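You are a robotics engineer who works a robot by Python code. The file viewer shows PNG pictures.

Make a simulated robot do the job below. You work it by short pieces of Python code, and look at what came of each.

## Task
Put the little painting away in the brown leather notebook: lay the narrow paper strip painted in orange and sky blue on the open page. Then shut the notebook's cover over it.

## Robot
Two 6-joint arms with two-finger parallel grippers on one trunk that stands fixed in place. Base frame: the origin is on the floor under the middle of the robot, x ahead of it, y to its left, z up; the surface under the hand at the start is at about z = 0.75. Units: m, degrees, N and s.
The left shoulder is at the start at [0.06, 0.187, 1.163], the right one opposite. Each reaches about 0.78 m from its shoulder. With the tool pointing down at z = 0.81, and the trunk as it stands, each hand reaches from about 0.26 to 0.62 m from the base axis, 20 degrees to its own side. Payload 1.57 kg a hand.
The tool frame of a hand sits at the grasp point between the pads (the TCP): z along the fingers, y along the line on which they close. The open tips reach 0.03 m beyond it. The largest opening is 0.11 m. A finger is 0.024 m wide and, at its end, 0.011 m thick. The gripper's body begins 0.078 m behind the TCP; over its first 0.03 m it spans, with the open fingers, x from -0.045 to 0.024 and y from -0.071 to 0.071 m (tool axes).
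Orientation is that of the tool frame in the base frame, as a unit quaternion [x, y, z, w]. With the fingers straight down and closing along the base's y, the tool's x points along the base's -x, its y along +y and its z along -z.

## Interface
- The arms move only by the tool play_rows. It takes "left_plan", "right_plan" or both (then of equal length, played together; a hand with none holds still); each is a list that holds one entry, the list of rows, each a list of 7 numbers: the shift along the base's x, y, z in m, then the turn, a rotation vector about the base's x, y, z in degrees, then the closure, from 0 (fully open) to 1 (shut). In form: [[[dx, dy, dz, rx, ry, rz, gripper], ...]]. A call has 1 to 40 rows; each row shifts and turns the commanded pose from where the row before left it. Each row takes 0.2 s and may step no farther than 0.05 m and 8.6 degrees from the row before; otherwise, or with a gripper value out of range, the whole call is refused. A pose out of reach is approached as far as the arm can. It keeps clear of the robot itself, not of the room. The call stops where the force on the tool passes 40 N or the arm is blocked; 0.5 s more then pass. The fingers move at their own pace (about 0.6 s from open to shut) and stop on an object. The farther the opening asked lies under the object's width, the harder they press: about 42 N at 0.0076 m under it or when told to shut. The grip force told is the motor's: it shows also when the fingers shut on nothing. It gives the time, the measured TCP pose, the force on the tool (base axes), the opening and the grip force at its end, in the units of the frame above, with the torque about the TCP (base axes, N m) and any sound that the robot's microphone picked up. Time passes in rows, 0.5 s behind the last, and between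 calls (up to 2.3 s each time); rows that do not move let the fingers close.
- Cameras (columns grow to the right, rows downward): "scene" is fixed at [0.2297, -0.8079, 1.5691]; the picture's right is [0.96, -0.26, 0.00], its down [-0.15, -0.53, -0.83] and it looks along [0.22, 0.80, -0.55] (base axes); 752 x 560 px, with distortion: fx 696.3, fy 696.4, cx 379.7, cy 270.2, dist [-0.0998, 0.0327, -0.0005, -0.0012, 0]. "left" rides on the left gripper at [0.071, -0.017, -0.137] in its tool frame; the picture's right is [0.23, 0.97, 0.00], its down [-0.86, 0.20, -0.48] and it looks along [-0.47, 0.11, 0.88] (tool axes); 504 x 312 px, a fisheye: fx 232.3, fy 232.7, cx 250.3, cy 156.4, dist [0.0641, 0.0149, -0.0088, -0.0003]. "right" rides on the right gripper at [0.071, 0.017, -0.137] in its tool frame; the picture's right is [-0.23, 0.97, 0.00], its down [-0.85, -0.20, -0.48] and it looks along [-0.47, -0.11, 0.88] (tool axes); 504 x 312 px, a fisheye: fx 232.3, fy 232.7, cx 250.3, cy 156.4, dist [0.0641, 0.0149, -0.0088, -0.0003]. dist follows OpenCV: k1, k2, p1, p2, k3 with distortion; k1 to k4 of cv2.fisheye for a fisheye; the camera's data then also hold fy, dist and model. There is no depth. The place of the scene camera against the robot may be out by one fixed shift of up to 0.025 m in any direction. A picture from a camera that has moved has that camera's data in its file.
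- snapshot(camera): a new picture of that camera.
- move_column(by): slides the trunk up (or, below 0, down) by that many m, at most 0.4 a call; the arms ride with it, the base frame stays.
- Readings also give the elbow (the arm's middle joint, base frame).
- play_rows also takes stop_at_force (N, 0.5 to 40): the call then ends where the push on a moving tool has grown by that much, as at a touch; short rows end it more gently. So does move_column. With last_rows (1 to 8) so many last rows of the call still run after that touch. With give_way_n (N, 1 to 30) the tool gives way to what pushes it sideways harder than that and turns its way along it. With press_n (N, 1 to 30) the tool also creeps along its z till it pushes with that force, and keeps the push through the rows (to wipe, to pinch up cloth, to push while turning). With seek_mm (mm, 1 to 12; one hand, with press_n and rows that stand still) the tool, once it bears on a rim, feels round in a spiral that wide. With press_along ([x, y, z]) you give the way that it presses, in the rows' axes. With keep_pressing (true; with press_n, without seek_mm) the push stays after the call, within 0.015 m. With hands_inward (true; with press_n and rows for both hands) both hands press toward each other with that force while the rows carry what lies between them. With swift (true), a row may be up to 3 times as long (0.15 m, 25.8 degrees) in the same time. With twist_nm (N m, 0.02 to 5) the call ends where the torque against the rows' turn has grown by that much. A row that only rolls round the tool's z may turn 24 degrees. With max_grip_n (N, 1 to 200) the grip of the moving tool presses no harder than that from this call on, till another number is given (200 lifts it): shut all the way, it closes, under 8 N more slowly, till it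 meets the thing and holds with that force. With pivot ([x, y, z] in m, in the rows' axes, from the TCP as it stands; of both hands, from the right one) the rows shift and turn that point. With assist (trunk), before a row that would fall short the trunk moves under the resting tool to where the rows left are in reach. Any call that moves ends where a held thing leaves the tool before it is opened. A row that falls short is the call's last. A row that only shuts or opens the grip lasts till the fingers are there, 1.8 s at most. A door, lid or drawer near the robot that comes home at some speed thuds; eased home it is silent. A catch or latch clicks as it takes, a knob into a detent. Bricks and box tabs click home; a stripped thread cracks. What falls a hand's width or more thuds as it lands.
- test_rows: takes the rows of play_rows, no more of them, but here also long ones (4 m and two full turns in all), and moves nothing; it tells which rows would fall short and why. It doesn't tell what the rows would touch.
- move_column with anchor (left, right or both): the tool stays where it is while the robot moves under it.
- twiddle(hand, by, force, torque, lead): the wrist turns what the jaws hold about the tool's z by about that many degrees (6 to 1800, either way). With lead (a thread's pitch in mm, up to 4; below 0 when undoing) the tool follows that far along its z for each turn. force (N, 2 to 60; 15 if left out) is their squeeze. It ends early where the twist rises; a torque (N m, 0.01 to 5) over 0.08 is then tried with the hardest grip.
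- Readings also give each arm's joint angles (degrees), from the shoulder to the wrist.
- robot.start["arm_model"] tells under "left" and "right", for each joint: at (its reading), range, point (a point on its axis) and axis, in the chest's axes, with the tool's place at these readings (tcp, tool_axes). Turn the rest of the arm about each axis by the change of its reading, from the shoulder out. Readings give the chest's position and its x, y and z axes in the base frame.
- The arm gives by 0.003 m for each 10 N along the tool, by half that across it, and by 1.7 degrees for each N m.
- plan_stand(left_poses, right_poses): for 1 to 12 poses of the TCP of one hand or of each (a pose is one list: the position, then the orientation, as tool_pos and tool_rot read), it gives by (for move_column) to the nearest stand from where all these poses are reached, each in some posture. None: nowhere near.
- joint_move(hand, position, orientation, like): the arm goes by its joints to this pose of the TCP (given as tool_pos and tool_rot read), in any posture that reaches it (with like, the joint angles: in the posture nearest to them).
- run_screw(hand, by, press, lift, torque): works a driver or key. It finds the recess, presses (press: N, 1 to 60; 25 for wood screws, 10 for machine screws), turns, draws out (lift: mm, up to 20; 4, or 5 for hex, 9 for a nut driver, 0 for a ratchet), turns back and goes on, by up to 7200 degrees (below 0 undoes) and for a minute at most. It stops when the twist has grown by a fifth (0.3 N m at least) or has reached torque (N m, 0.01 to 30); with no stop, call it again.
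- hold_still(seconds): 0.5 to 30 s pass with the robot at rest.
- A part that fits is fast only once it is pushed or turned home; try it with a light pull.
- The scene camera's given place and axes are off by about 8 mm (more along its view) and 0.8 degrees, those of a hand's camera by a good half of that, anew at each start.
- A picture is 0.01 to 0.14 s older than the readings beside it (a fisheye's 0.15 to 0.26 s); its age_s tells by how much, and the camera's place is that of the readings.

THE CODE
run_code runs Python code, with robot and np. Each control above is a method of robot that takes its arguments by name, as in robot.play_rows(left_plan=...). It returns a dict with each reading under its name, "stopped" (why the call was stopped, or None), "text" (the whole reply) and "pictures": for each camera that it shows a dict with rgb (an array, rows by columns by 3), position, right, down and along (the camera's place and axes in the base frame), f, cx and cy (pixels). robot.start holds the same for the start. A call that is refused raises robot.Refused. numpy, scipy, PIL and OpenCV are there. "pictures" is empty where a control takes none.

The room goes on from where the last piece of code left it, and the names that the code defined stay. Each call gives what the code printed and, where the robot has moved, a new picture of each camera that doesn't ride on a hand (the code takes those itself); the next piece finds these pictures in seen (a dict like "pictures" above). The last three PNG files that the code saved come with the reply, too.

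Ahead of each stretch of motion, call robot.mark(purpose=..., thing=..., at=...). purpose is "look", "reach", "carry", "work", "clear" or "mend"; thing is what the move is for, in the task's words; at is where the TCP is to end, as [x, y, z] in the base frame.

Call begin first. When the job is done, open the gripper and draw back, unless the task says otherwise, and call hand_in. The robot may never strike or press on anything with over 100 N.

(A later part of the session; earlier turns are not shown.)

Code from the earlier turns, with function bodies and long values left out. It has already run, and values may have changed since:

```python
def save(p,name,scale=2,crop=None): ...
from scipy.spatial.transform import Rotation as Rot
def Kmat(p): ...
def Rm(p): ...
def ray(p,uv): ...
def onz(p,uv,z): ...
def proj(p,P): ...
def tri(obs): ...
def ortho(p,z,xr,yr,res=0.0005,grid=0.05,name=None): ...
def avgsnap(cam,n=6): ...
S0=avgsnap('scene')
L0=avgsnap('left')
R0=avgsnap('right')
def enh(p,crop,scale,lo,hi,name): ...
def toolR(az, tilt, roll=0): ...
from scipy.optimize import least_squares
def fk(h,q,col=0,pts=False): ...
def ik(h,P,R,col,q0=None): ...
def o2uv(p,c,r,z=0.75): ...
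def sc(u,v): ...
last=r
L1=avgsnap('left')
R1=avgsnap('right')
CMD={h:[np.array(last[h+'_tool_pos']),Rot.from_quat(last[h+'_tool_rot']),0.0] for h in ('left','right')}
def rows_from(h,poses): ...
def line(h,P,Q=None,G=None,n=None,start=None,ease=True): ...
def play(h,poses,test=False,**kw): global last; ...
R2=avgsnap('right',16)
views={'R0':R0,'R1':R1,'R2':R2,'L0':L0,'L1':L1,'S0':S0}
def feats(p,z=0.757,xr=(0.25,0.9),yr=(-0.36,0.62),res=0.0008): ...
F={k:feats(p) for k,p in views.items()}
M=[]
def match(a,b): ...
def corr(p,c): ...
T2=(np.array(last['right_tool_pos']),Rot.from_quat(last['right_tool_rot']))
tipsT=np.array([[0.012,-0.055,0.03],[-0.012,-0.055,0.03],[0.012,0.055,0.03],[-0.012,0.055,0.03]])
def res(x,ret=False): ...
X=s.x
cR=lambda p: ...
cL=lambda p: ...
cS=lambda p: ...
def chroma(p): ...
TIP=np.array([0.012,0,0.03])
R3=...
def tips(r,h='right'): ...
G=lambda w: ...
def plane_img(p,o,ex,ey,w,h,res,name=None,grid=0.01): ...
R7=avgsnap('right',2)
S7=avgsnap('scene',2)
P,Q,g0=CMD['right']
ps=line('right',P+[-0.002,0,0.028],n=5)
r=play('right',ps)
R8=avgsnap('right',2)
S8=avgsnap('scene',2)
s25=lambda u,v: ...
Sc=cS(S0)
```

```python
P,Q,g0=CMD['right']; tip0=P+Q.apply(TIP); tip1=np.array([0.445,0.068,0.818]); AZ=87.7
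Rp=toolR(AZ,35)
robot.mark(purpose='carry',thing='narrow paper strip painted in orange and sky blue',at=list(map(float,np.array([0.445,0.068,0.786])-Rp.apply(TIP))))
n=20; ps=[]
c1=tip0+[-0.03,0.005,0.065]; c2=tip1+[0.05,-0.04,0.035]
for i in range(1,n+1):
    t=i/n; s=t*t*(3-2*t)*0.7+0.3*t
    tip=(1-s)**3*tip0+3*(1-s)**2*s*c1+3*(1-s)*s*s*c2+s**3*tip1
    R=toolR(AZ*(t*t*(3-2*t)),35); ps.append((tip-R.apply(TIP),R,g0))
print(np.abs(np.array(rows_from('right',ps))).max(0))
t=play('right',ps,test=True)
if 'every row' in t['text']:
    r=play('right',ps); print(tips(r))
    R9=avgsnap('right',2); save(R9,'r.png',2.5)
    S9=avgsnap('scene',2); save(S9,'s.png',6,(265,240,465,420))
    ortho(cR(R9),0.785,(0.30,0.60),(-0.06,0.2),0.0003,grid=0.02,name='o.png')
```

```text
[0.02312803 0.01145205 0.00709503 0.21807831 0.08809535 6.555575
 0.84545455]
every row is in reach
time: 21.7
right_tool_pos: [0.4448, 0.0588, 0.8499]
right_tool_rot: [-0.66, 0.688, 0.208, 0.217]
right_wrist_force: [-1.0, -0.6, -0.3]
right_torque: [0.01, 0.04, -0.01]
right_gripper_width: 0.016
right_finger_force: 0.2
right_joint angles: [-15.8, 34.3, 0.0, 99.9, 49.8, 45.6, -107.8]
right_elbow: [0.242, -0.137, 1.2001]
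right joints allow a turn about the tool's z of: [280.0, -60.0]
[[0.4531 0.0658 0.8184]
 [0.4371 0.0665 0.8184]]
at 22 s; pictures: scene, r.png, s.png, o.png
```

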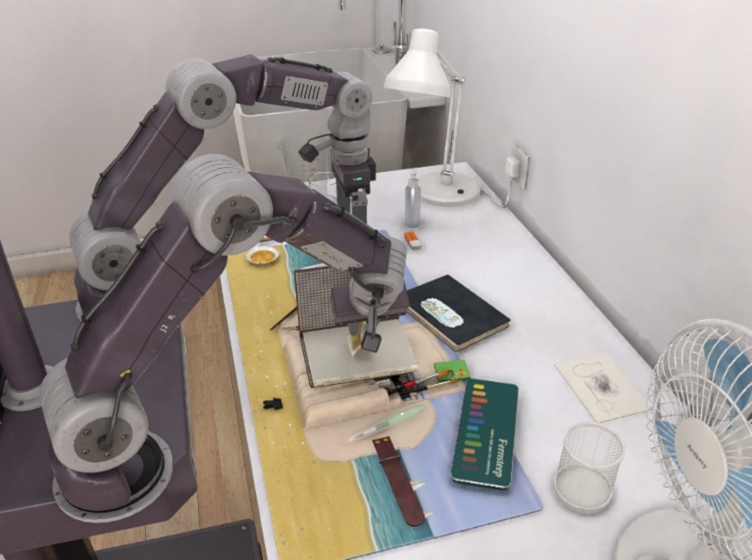

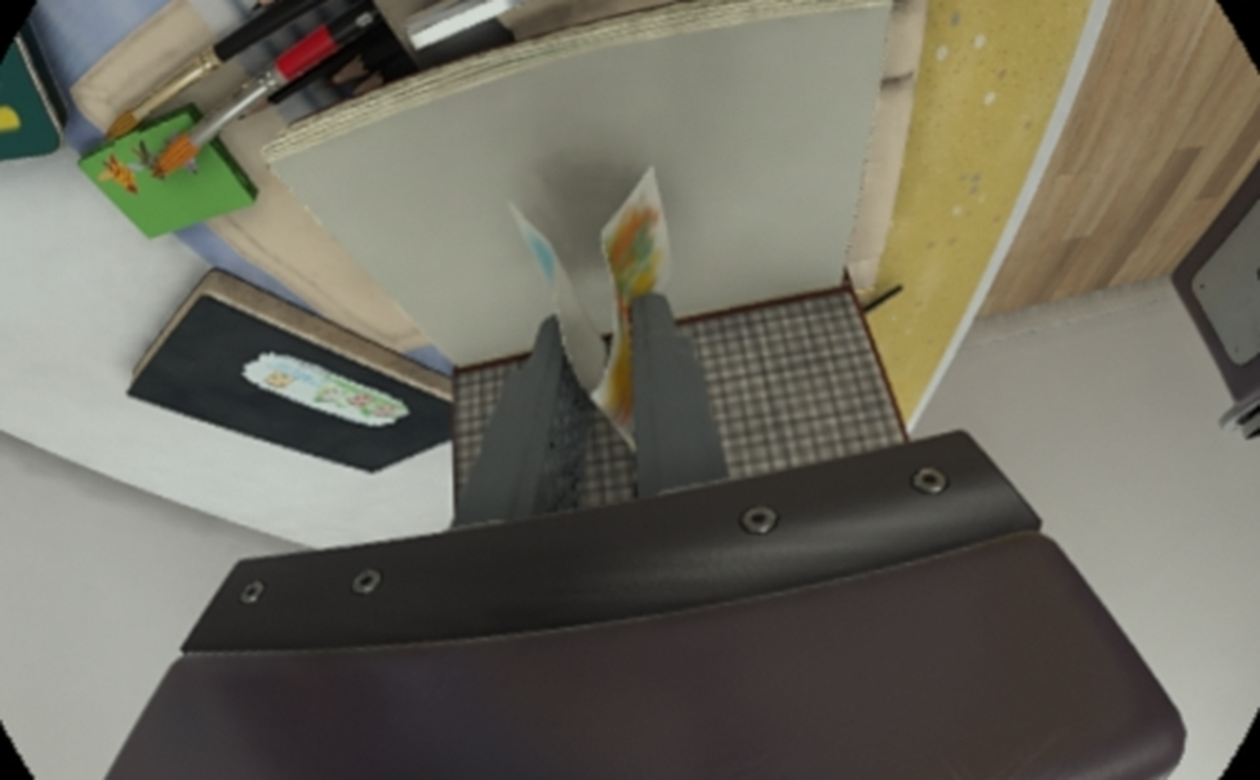

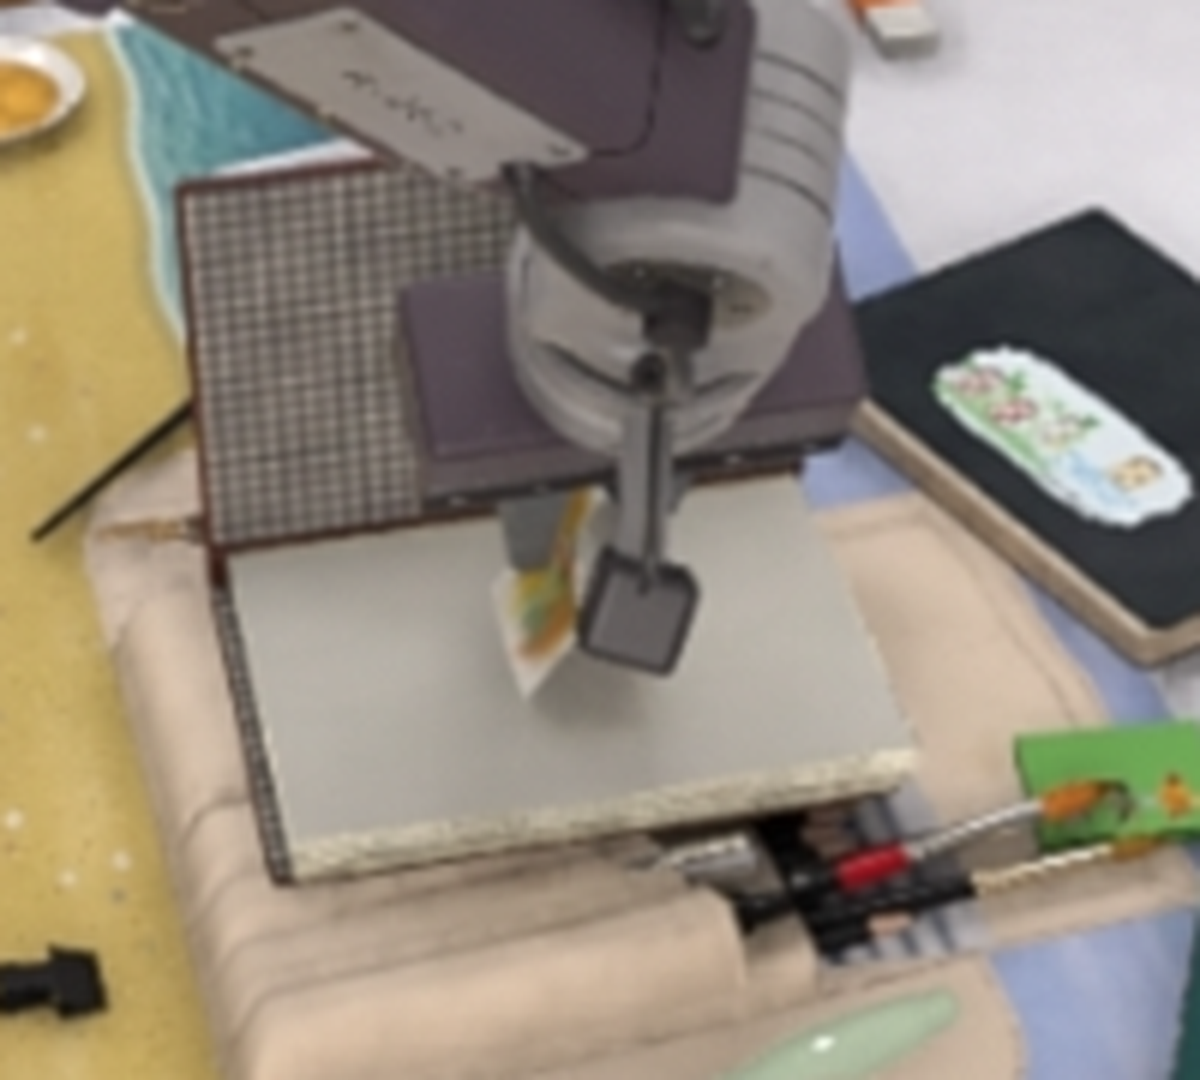

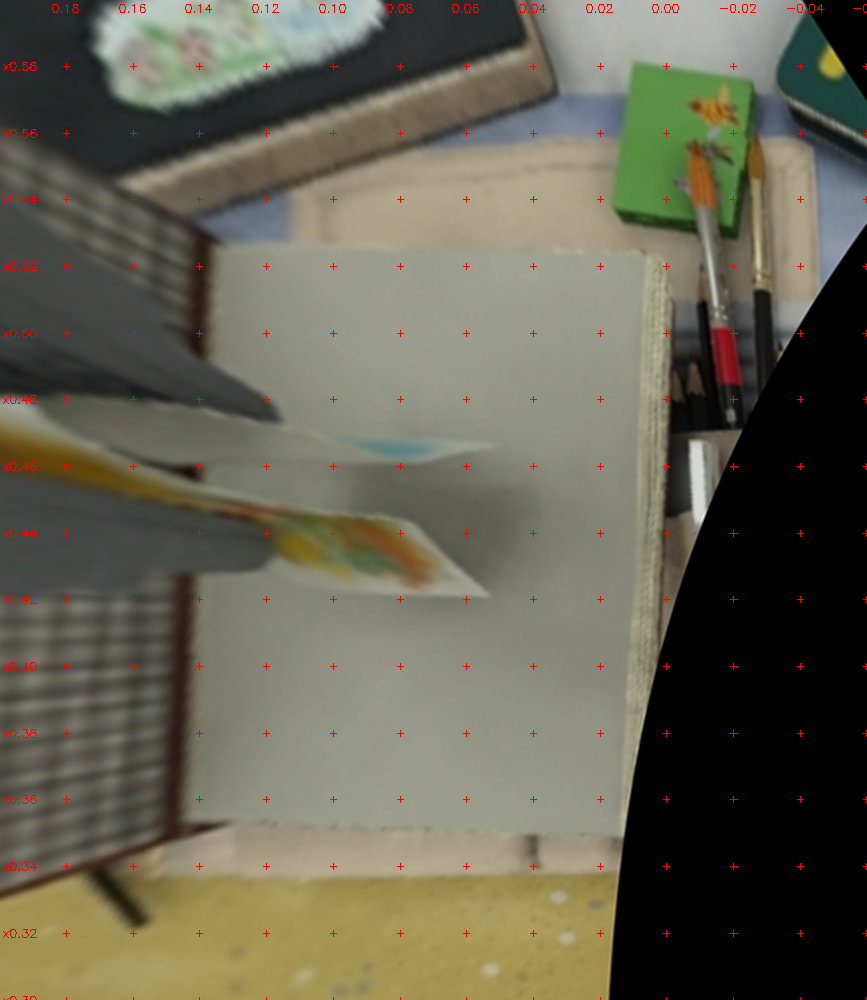

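```python
views.update({'R9':R9,'R3':R3})
F['R9']=feats(R9);F['R3']=feats(R3)
for a in ('R9','R3'):
  for b in ('R0','R1','R2','L0','L1','S0'):
    o=match(a,b); print(a,b,len(o),end='; ')
    if o: M.append((a,b,np.array([x[0] for x in o]),np.array([x[1] for x in o])))
R9c=cR(R9); f9=lambda c,r:proj(R9c,[0.6-r*0.0003,0.2-c*0.0003,0.785])[0]
fo=f9(643,254); no=f9(622,836); fh=f9(216,243); nh=f9(188,823)
for _ in range(3):
    M.append(('R9','S0',np.array([fo,no,fh,nh]),np.array([sc(1068,872),sc(335,988),sc(925,556),sc(268,648)])))
    M.append(('R9','R1',np.array([fo,fh]),np.array([s25(891,277),s25(1094,248)])))
    M.append(('R9','L0',np.array([fo]),np.array([o2uv(L0,623,540)])))
s=least_squares(res,X,loss='soft_l1',x_scale=0.005); X2=s.x
print(np.round(X2.reshape(3,6),4)); o,pts=res(X2,True)
for (a,b,_,_),e,P in zip(M,o,pts): print(a,b,np.median(np.abs(e)).round(2),np.percentile(P[:,2],[10,30,50,70,90]).round(4))
CAL={'R':X2[:6],'L':X2[6:12],'S':X2[12:]}; Sc=cS(S0)
pg=[]
for u,v in zip([fo,no,fh,nh],[sc(1068,872),sc(335,988),sc(925,556),sc(268,648)]):
    p=tri([(cR(R9),u),(Sc,v)]); pg.append(p[0]); print(p)
print(np.mean(pg,0))
print(proj(cR(R2),T2[0]+T2[1].apply(tipsT)))
print(proj(cR(R9),tips(last))*2.5+0.75)
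plane_img(cR(R9),[0.445,0.04,0.82],[1,0,0],[0,0,1],0.2,0.1,0.00016,'p.png');
```

```text
R9 R0 13; R9 R1 30; R9 R2 2; R9 L0 3; R9 L1 0; R9 S0 22; R3 R0 3; R3 R1 0; R3 R2 37; R3 L0 0; R3 L1 2; R3 S0 14; [[-0.008   0.0104  0.007   0.0012 -0.0075  0.0032]
 [-0.0036 -0.0067 -0.0109  0.002  -0.0034  0.0082]
 [ 0.0079  0.0067  0.0045 -0.0004  0.0354 -0.0107]]
R0 R1 0.72 [0.7411 0.7602 0.7637 0.7662 0.7706]
R0 R2 0.42 [0.7418 0.744  0.7449 0.7579 0.7606]
R0 L0 0.55 [0.7438 0.7487 0.7553 0.7568 0.7582]
R0 L1 0.31 [0.743  0.7509 0.756  0.7575 0.7585]
R0 S0 0.47 [0.7435 0.7476 0.758  0.759  0.7608]
R1 R2 0.41 [0.7543 0.7579 0.7587 0.7602 0.7636]
R1 L0 0.61 [0.7419 0.7475 0.7561 0.7593 0.7619]
R1 L1 0.59 [0.7528 0.7589 0.7593 0.7594 0.7596]
R1 S0 0.64 [0.7422 0.7456 0.7583 0.7588 0.7609]
R2 L0 0.51 [0.7277 0.7473 0.757  0.7772 0.8333]
R2 L1 0.5 [0.7436 0.7436 0.7436 0.7436 0.7436]
R2 S0 0.42 [0.7435 0.7437 0.7444 0.7577 0.7587]
L0 L1 0.3 [0.7406 0.7457 0.7494 0.7583 0.7606]
L0 S0 0.43 [0.7448 0.7461 0.7471 0.7572 0.7585]
L1 S0 0.42 [0.7452 0.7463 0.7468 0.7482 0.7586]
R9 R0 1.42 [0.7581 0.7586 0.7591 0.7593 0.7597]
R9 R1 0.87 [0.7518 0.7538 0.7542 0.7547 0.7575]
R9 R2 0.25 [0.7546 0.7549 0.7551 0.7554 0.7556]
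R9 L0 0.98 [0.7538 0.7565 0.7591 0.7596 0.7601]
R9 S0 0.23 [0.7437 0.746  0.7555 0.7562 0.7575]
R3 R0 0.13 [0.7417 0.7427 0.7436 0.7437 0.7439]
R3 R2 0.41 [0.739  0.7425 0.7436 0.7447 0.7587]
R3 L1 0.22 [0.7423 0.7423 0.7423 0.7423 0.7423]
R3 S0 0.6 [0.7431 0.7433 0.7435 0.7446 0.7453]
R9 S0 1.05 [0.7772 0.7794 0.7803 0.7808 0.7811]
R9 R1 1.33 [0.7778 0.7794 0.781  0.7827 0.7843]
R9 L0 1.81 [0.7827 0.7827 0.7827 0.7827 0.7827]
R9 S0 1.05 [0.7772 0.7794 0.7803 0.7808 0.7811]
R9 R1 1.33 [0.7778 0.7794 0.781  0.7827 0.7843]
R9 L0 1.81 [0.7827 0.7827 0.7827 0.7827 0.7827]
R9 S0 1.05 [0.7772 0.7794 0.7803 0.7808 0.7811]
R9 R1 1.33 [0.7778 0.7794 0.781  0.7827 0.7843]
R9 L0 1.81 [0.7827 0.7827 0.7827 0.7827 0.7827]
(array([5.22297186e-01, 5.98483508e-04, 7.79457055e-01]), [array([ 0.2, -0.5]), array([ 0.1, -0.2])])
(array([0.34632233, 0.00935897, 0.77658252]), [array([0.7, 0.9]), array([0.3, 0.4])])
(array([0.52475912, 0.12682113, 0.78084498]), [array([0.1, 0.1]), array([0. , 0.1])])
(array([0.35338852, 0.1335414 , 0.78153569]), [array([-0. ,  0.4]), array([-0. ,  0.2])])
[0.43669179 0.06758    0.77960506]
[[174.63156281 147.89218469]
 [185.21655717 172.7072134 ]
 [313.48857061 116.96504246]
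 [316.73291268 145.16293846]]
[[577.67797028 329.30560609]
 [630.04515561 317.6920616 ]]
at 22 s; pictures: p.png
```

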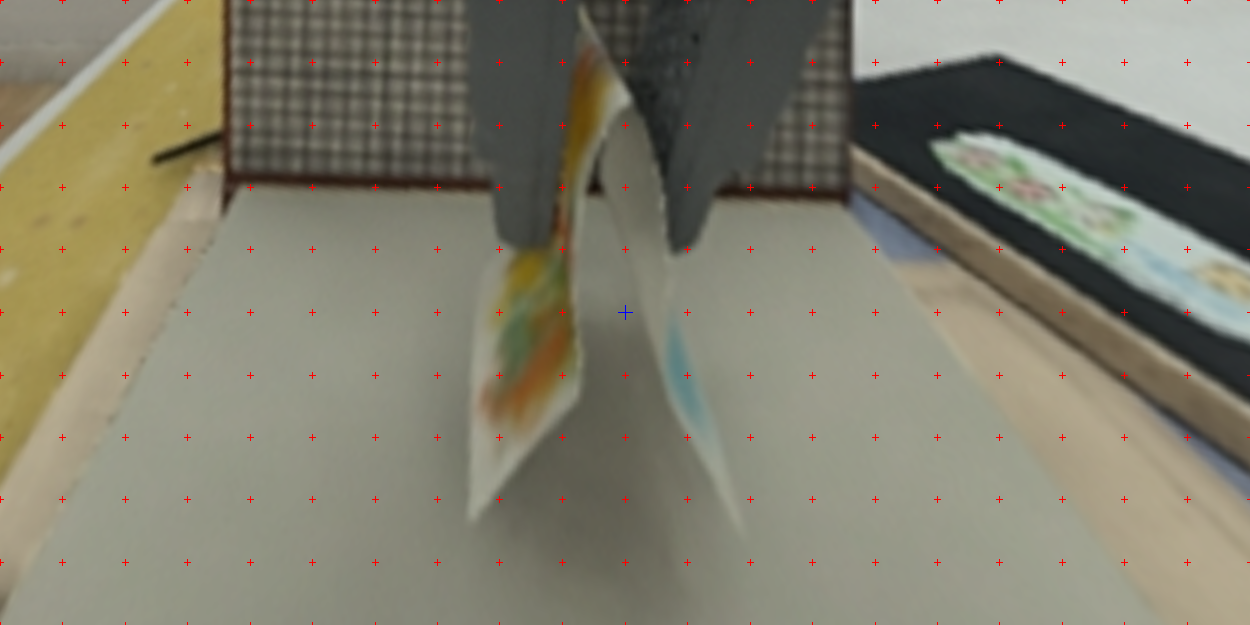

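```python
CAL={'R':X[:6],'L':X[6:12],'S':X[12:]}; Sc=cS(S0)
tp=lambda z,x=0.438,y=0.074:np.array([x,y,z])-Rp.apply(TIP)
robot.mark(purpose='carry',thing='narrow paper strip painted in orange and sky blue',at=list(map(float,tp(0.787))))
g0=CMD['right'][2]
ps=[(tp(0.816,0.442,0.071),Rp,g0),(tp(0.812,0.439,0.0735),Rp,g0),(tp(0.808),Rp,g0),(tp(0.804),Rp,g0),(tp(0.801),Rp,g0),
    (tp(0.799),Rp,G(0.022)),(tp(0.797),Rp,G(0.029)),(tp(0.796),Rp,G(0.036)),(tp(0.795),Rp,G(0.044))]
r=play('right',ps); print(tips(r))
R10=avgsnap('right',3); save(R10,'r.png',2.5)
plane_img(cR(R10),[0.438,0.046,0.806],[1,0,0],[0,0,1],0.2,0.1,0.00016,'p.png');
```

```text
time: 23.8
right_tool_pos: [0.4387, 0.0635, 0.8273]
right_tool_rot: [-0.662, 0.687, 0.205, 0.218]
right_wrist_force: [0.6, 0.3, -0.8]
right_torque: [-0.01, -0.01, -0.01]
right_gripper_width: 0.0442
right_finger_force: 0.1
right_joint angles: [-17.1, 36.3, 0.0, 102.3, 53.6, 41.9, -112.2]
right_elbow: [0.2459, -0.1263, 1.1939]
right joints allow a turn about the tool's z of: [280.0, -60.0]
[[0.4613 0.0699 0.796 ]
 [0.4171 0.0716 0.7957]]
at 24 s; pictures: scene, r.png, p.png
```

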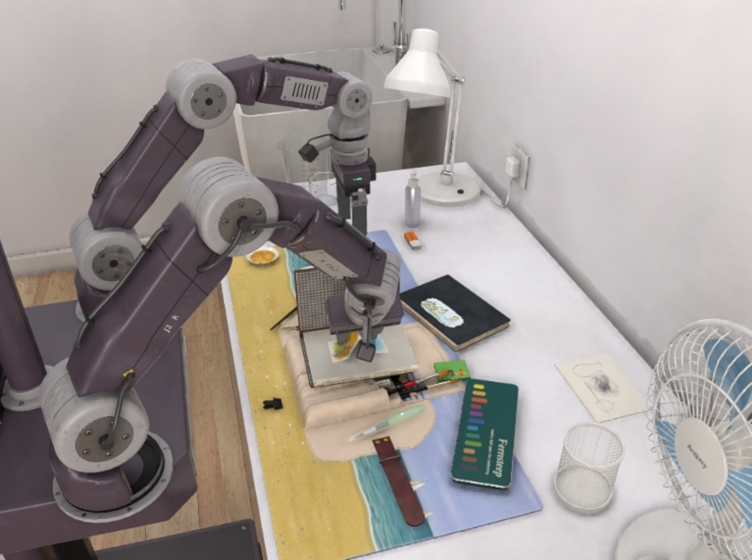

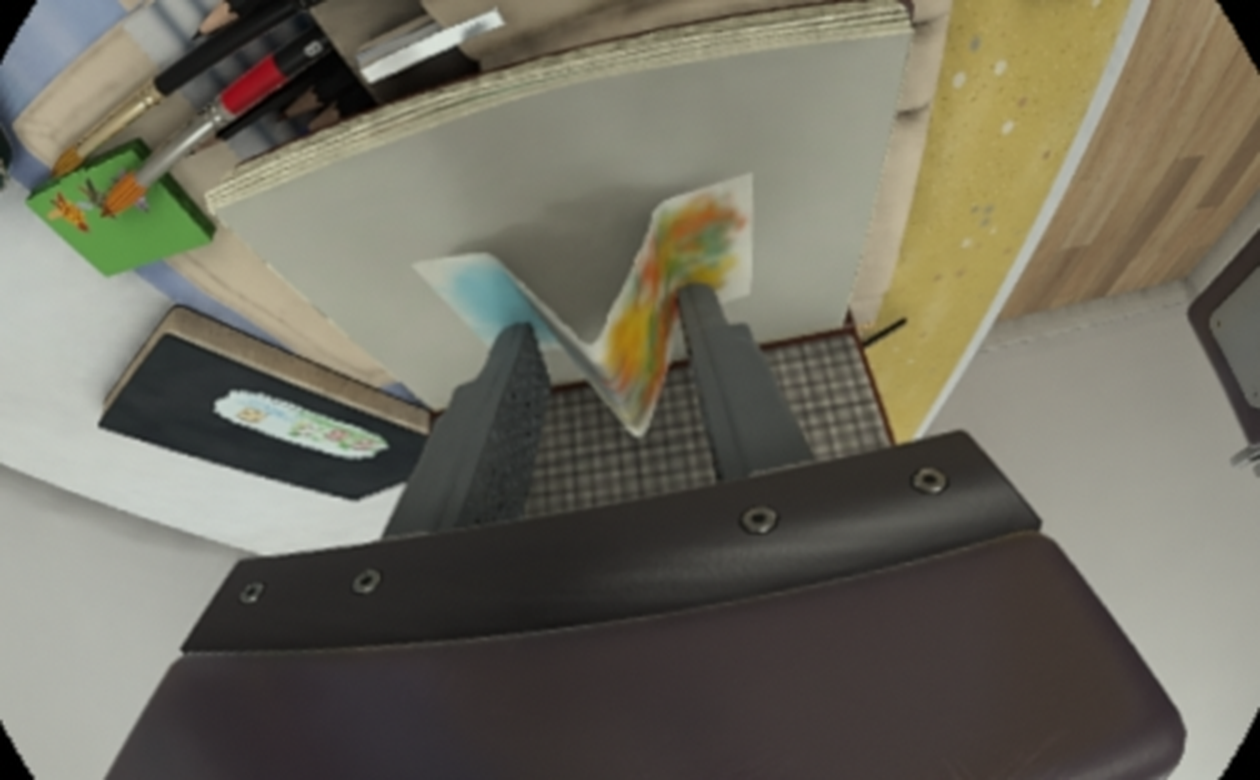

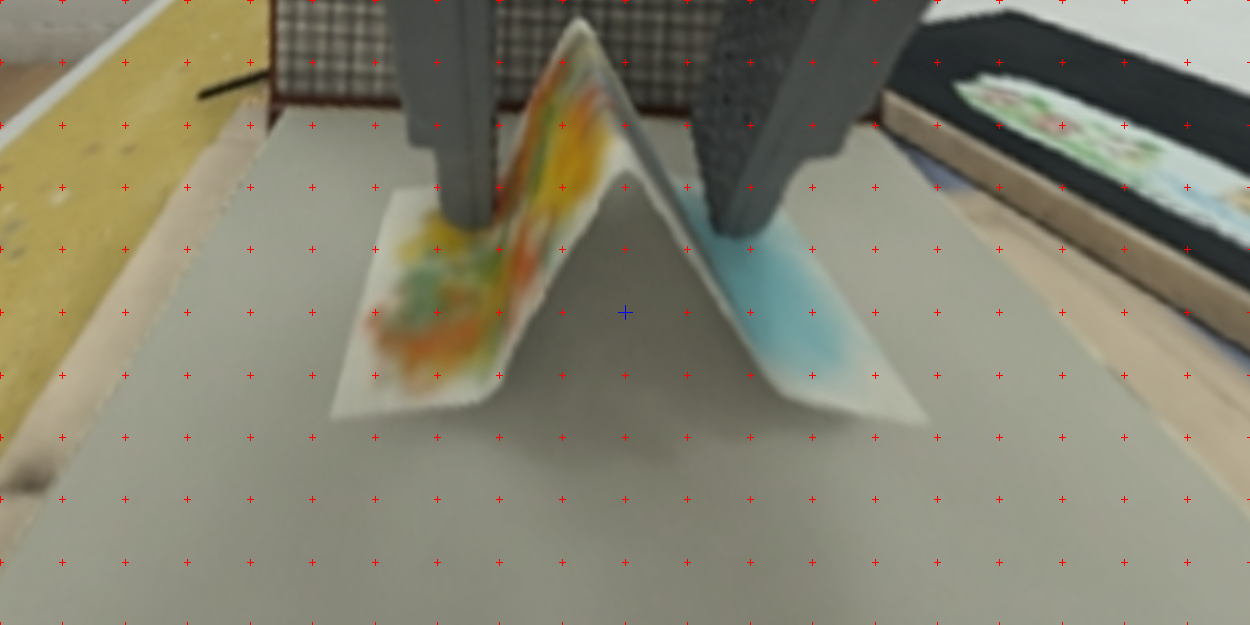

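```python
robot.mark(purpose='work',thing='narrow paper strip painted in orange and sky blue',at=list(map(float,tp(0.787))))
ps=[(tp(0.795),Rp,G(0.054)),(tp(0.794),Rp,G(0.064))]+[(tp(z),Rp,G(0.064)) for z in np.arange(0.792,0.775,-0.002)]
r=play('right',ps,stop_at_force=3); print(tips(r))
R11=avgsnap('right',3); save(R11,'r.png',2.5)
ZP=tips(r)[:,2].mean()-0.001
ortho(cR(R11),ZP,(0.30,0.60),(-0.06,0.2),0.0003,grid=0.02,name='o.png');
```

```text
time: 25.7
right_tool_pos: [0.4388, 0.0656, 0.8218]
right_tool_rot: [-0.661, 0.688, 0.206, 0.217]
right_wrist_force: [0.4, -0.7, 0.6]
right_torque: [0.02, 0.03, -0.03]
right_gripper_width: 0.0642
right_finger_force: 0.0
right_joint angles: [-17.2, 37.1, 0.0, 102.4, 54.4, 41.4, -113.0]
right_elbow: [0.2525, -0.1294, 1.1919]
right joints allow a turn about the tool's z of: [280.0, -60.0]
stopped in row 7 (right hand): the force on the tool changed by as much as was asked; the commanded pose now lies on the row's line, as far along as the tool got
[[0.4713 0.0716 0.7904]
 [0.4071 0.0742 0.7902]]
at 26 s; pictures: scene, r.png, o.png
```

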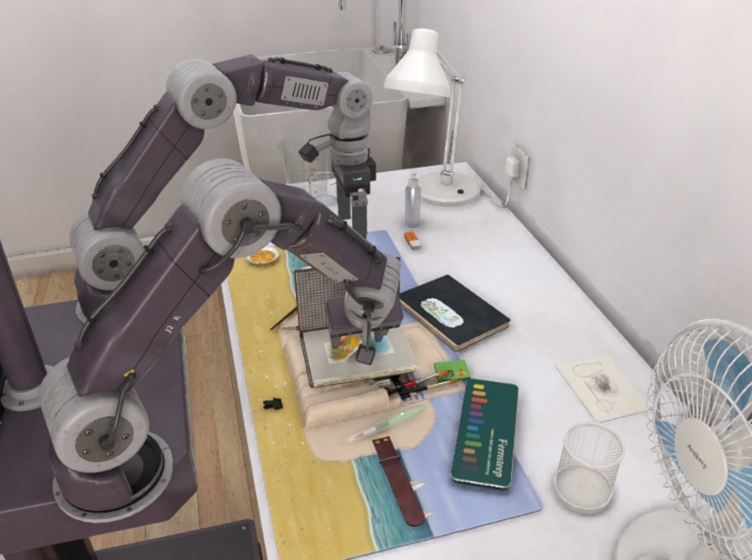

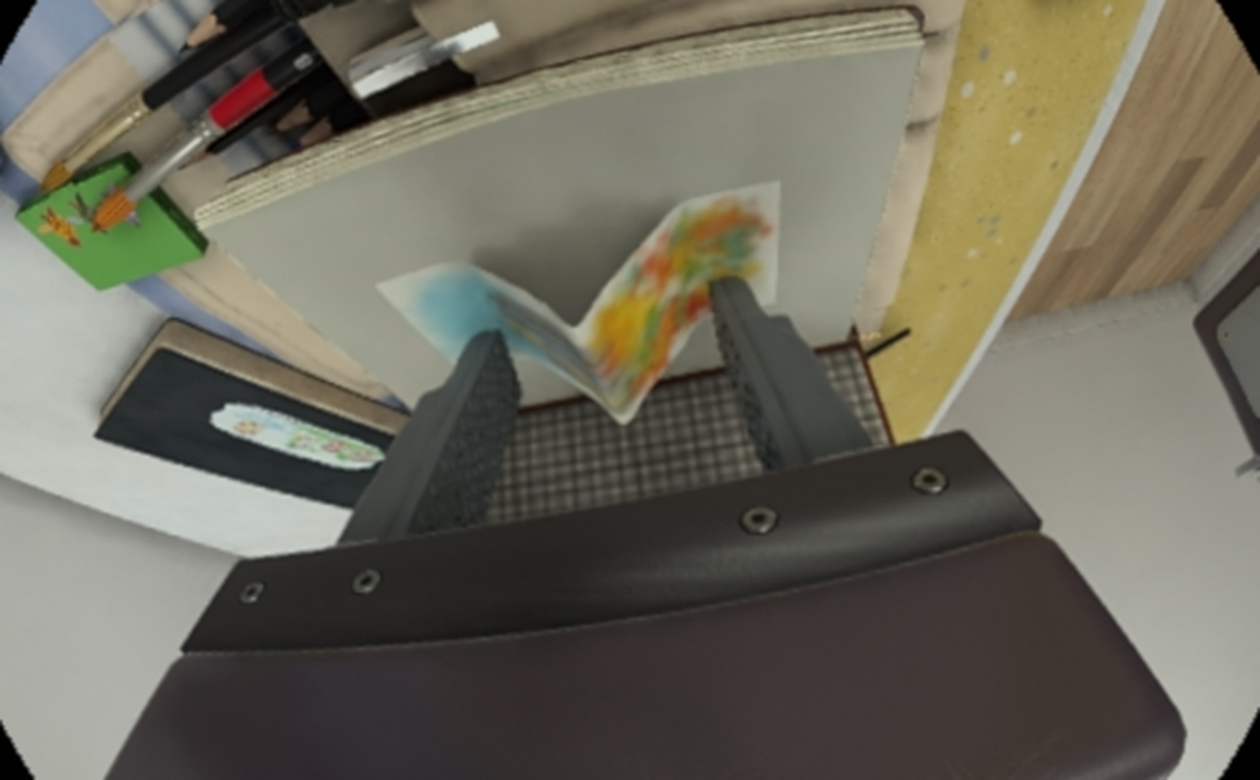

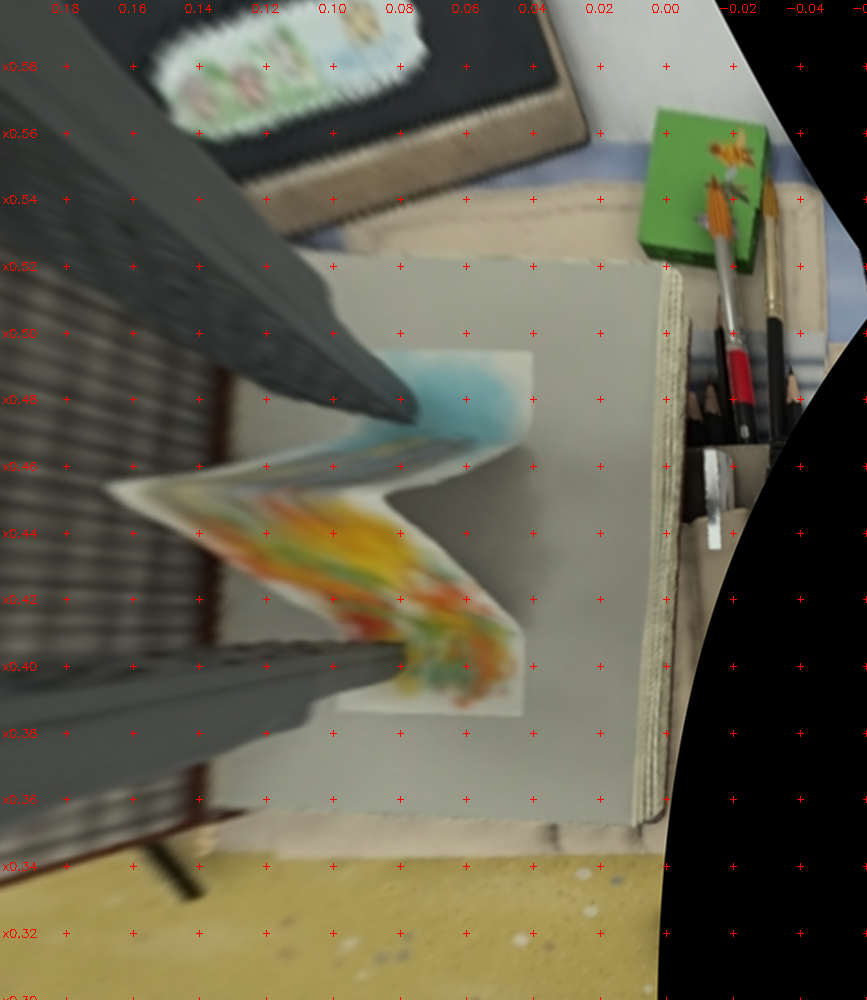

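```python
P,Q,g0=CMD['right']
ps=[(P,Q,g0)]*3+[(P,Q,G(w)) for w in (0.071,0.078,0.085,0.091,0.096,0.100,0.100,0.100)]
r=play('right',ps,press_n=7,press_along=[0,0,-1],keep_pressing=True); print(tips(r))
R12=avgsnap('right',3); save(R12,'r.png',2.5)
ortho(cR(R12),ZP,(0.30,0.60),(-0.06,0.2),0.0003,grid=0.02,name='o.png');
```

```text
time: 33.1
right_tool_pos: [0.4386, 0.065, 0.8213]
right_tool_rot: [-0.659, 0.689, 0.21, 0.217]
right_wrist_force: [-1.4, -0.1, 7.3]
right_mean force: [0.98, 0.27, 6.86]
right_still pressing with: 7
right_torque: [0.02, 0.04, 0.0]
right_gripper_width: 0.0999
right_finger_force: 0.1
right_joint angles: [-16.8, 37.5, 0.0, 102.1, 54.6, 41.8, -113.2]
right_elbow: [0.2535, -0.1278, 1.19]
right joints allow a turn about the tool's z of: [280.0, -60.0]
[[0.4887 0.0703 0.7897]
 [0.3889 0.0746 0.79  ]]
at 33 s; pictures: scene, r.png, o.png
```

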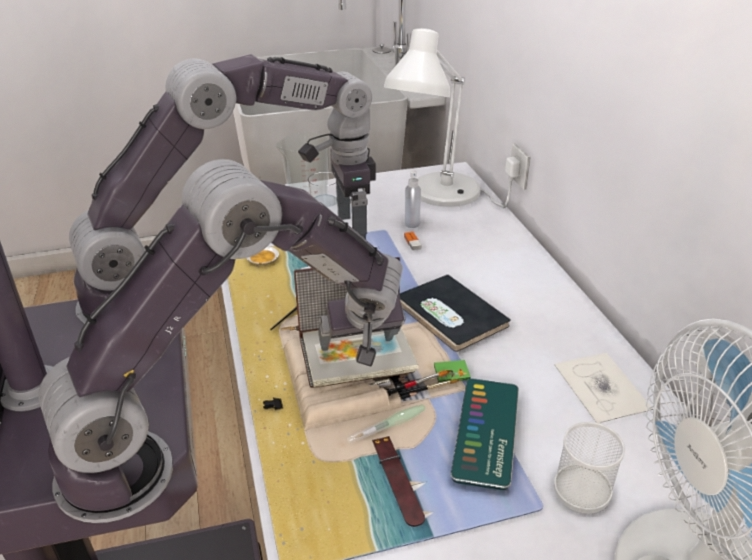

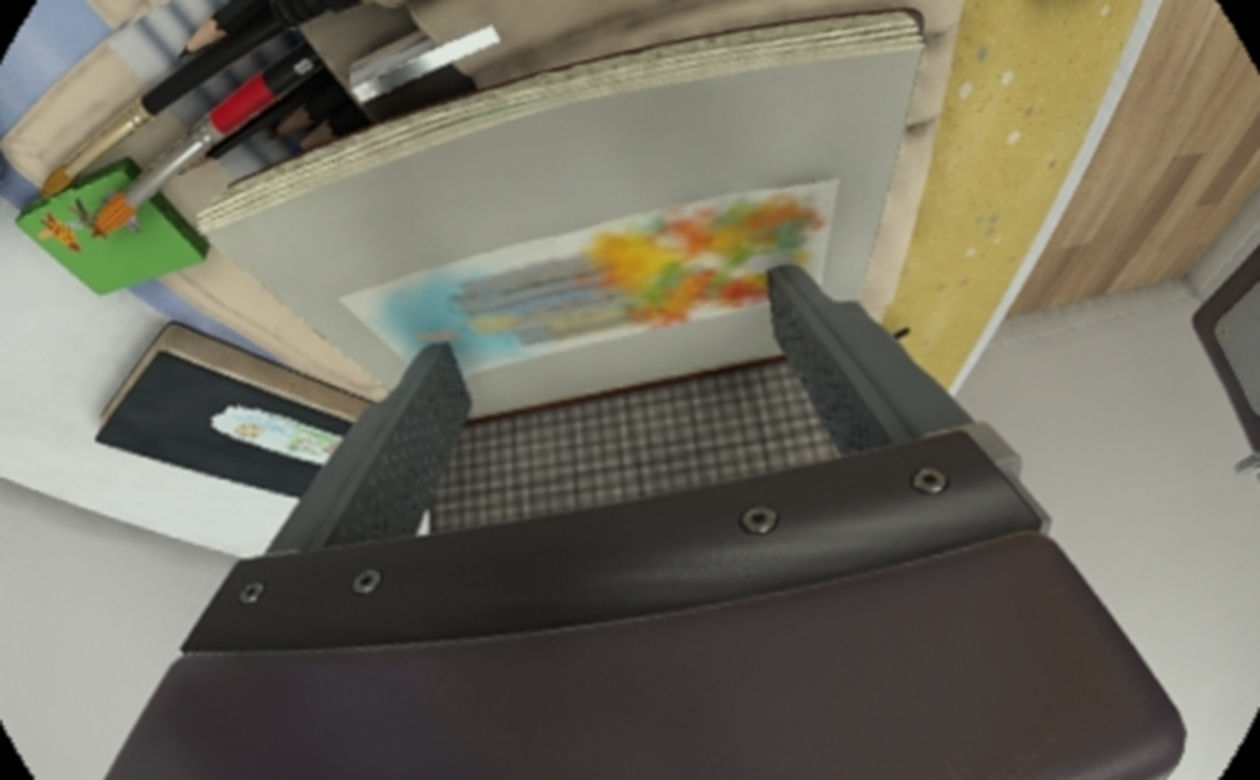

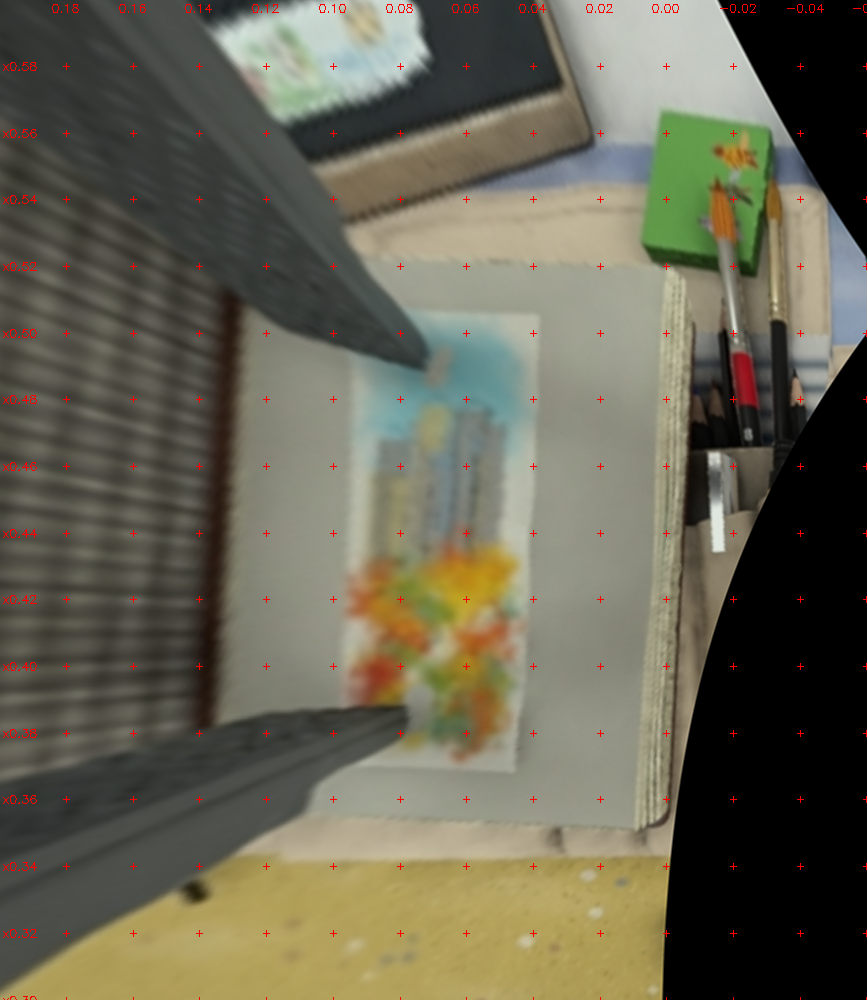

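```python
P,Q,g0=CMD['right']
robot.mark(purpose='clear',thing='narrow paper strip painted in orange and sky blue',at=list(map(float,P+[0,-0.003,0.055])))
ps=[(P+[0,dy,dz],Q,g0) for dy,dz in [(0,0.002),(0,0.005),(0,0.010),(0,0.018),(-0.001,0.030),(-0.002,0.044),(-0.003,0.055)]]
r=play('right',ps); print(tips(r))
CMD['right'][0]=np.array(last['right_tool_pos']); CMD['right'][1]=Rot.from_quat(last['right_tool_rot'])
R13=avgsnap('right',3); save(R13,'r.png',2.5)
S13=avgsnap('scene',3); save(S13,'s.png',6,(265,240,465,420))
plane_img(cR(R13),[0.438,0.043,0.809],[1,0,0],[0,0,1],0.2,0.1,0.00016,'p.png');
```

```text
time: 34.9
right_tool_pos: [0.4391, 0.0618, 0.8736]
right_tool_rot: [-0.66, 0.689, 0.208, 0.216]
right_wrist_force: [-0.3, -0.1, -0.6]
right_torque: [0.01, 0.01, 0.0]
right_gripper_width: 0.1001
right_finger_force: 0.1
right_joint angles: [-16.5, 30.8, 0.0, 99.8, 47.2, 47.6, -103.3]
right_elbow: [0.2245, -0.1381, 1.2106]
right joints allow a turn about the tool's z of: [270.0, -70.0]
[[0.4894 0.067  0.8421]
 [0.3894 0.0712 0.8422]]
at 35 s; pictures: scene, r.png, s.png, p.png
```

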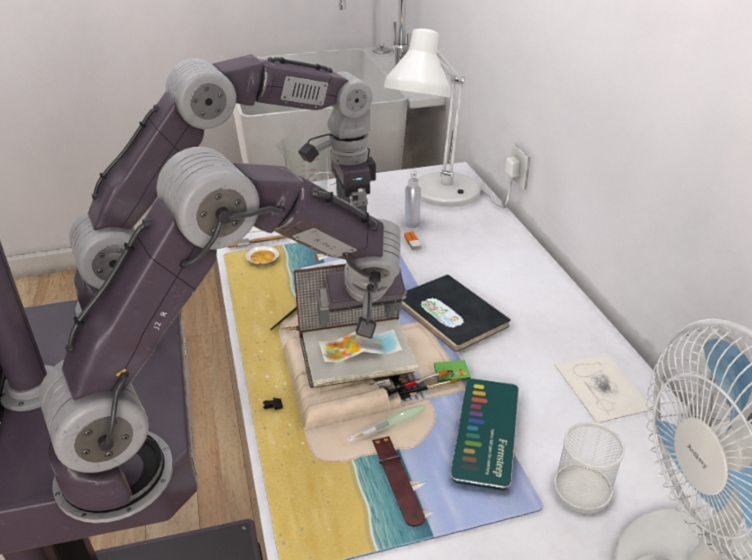

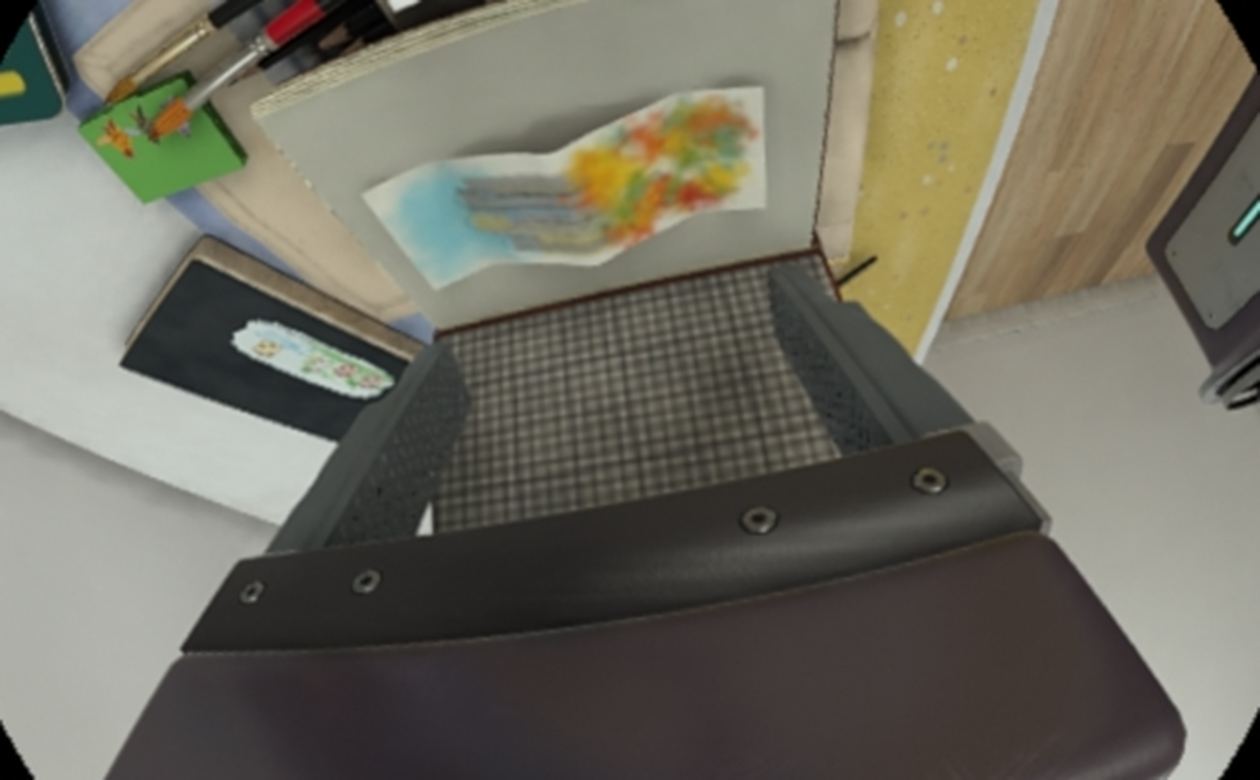

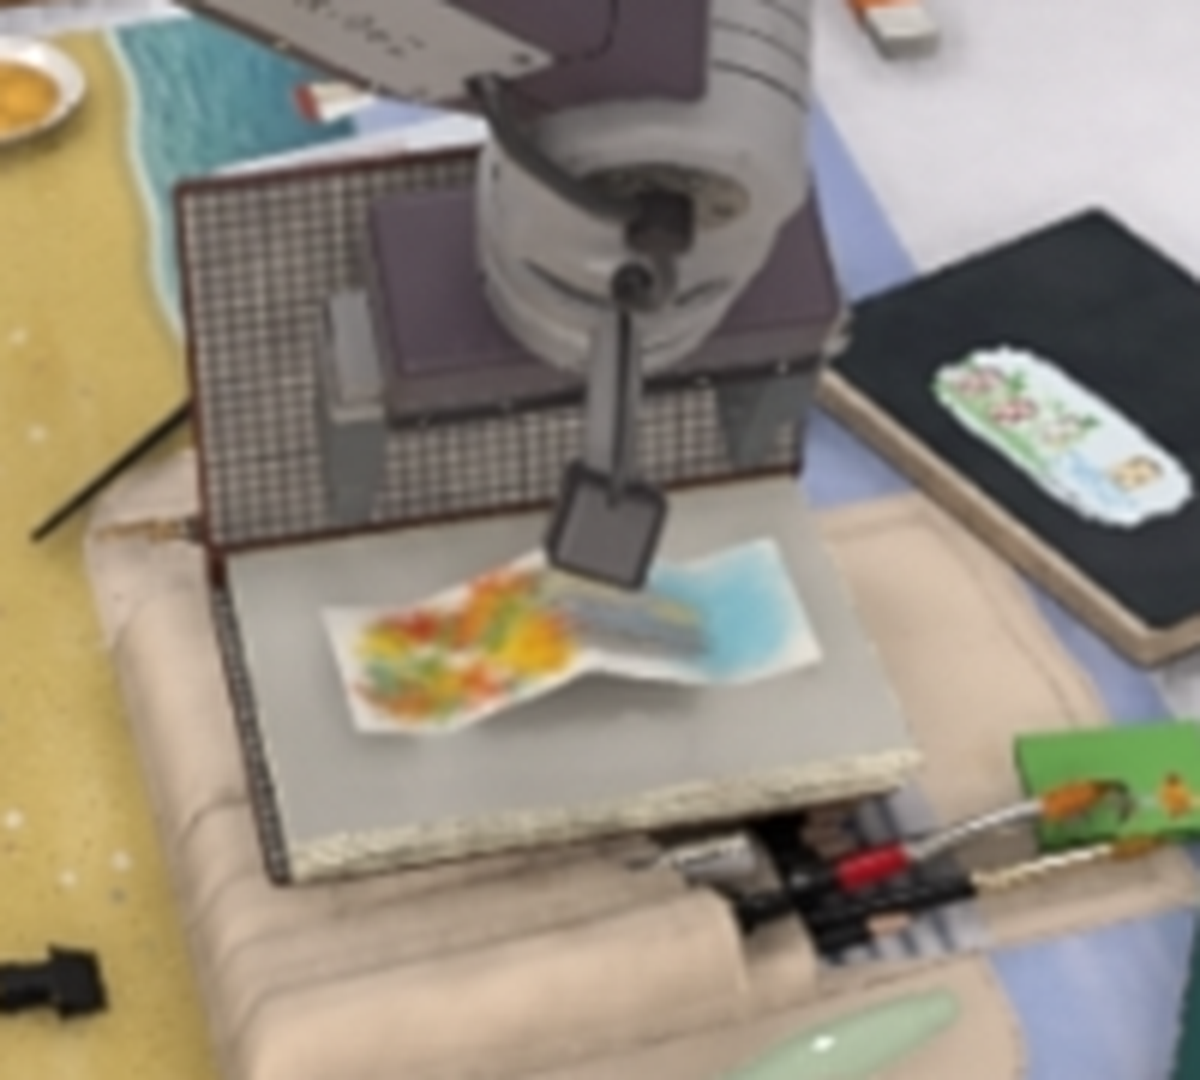

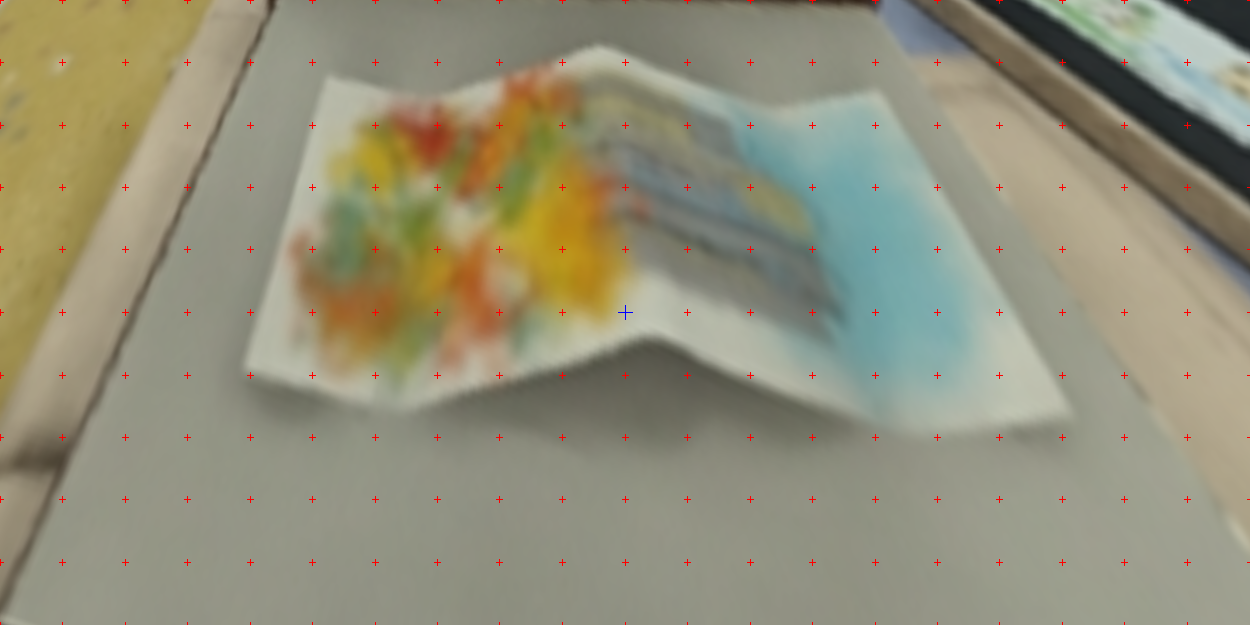

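```python
ortho(cR(R13),0.79,(0.30,0.60),(-0.06,0.2),0.0003,grid=0.02,name='o.png');
ortho(cS(S13),0.786,(0.30,0.60),(-0.06,0.2),0.0003,grid=0.02,name='o2.png');
L13=avgsnap('left',3); save(L13,'l.png',2.5)
q=np.array(last['right_joint angles'])
for tilt,tip in [(20,(0.44,0.133,0.935)),(20,(0.44,0.135,0.90)),(30,(0.44,0.08,0.89)),(40,(0.44,0.04,0.86)),(48,(0.44,0.015,0.82)),(55,(0.44,0.01,0.81))]:
    R=toolR(AZ,tilt,90); P=np.array(tip)-R.apply([0,0,0.03]); q,e=ik('right',P,R,-0.18,q)
    print(tilt,q.round(0),round(e,1),'body low',(P+R.apply([0,-0.071,-0.078])).round(3),'body hi',(P+R.apply([0,0.071,-0.078])).round(3),'cam',(P+R.apply([0.071,0.017,-0.137])).round(3))
```

```text
20 [-31.  34.   0.  67.  18.  69.  29.] 0.0 body low [0.436 0.029 1.012] body hi [0.441 0.163 1.061] cam [0.367 0.095 1.098]
20 [-31.  35.   0.  73.  19.  63.  27.] 0.0 body low [0.436 0.031 0.977] body hi [0.441 0.165 1.026] cam [0.367 0.097 1.063]
30 [-19.  27.   0.  92.  35.  54.   2.] 0.0 body low [ 0.435 -0.035  0.948] body hi [0.44  0.087 1.019] cam [0.366 0.014 1.043]
40 [ -8.  29.   0. 104.  53.  53. -25.] 0.0 body low [ 0.435 -0.084  0.897] body hi [0.439 0.025 0.988] cam [ 0.365 -0.051  0.999]
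48 [ -0.  37.   0. 108.  64.  55. -46.] 0.0 body low [ 0.435 -0.113  0.84 ] body hi [ 0.439 -0.018  0.945] cam [ 0.365 -0.095  0.944]
55 [  4.  43.   0. 108.  70.  61. -56.] 0.0 body low [ 0.435 -0.119  0.814] body hi [ 0.438 -0.038  0.93 ] cam [ 0.364 -0.114  0.92 ]
at 35 s; pictures: o.png, o2.png, l.png
```

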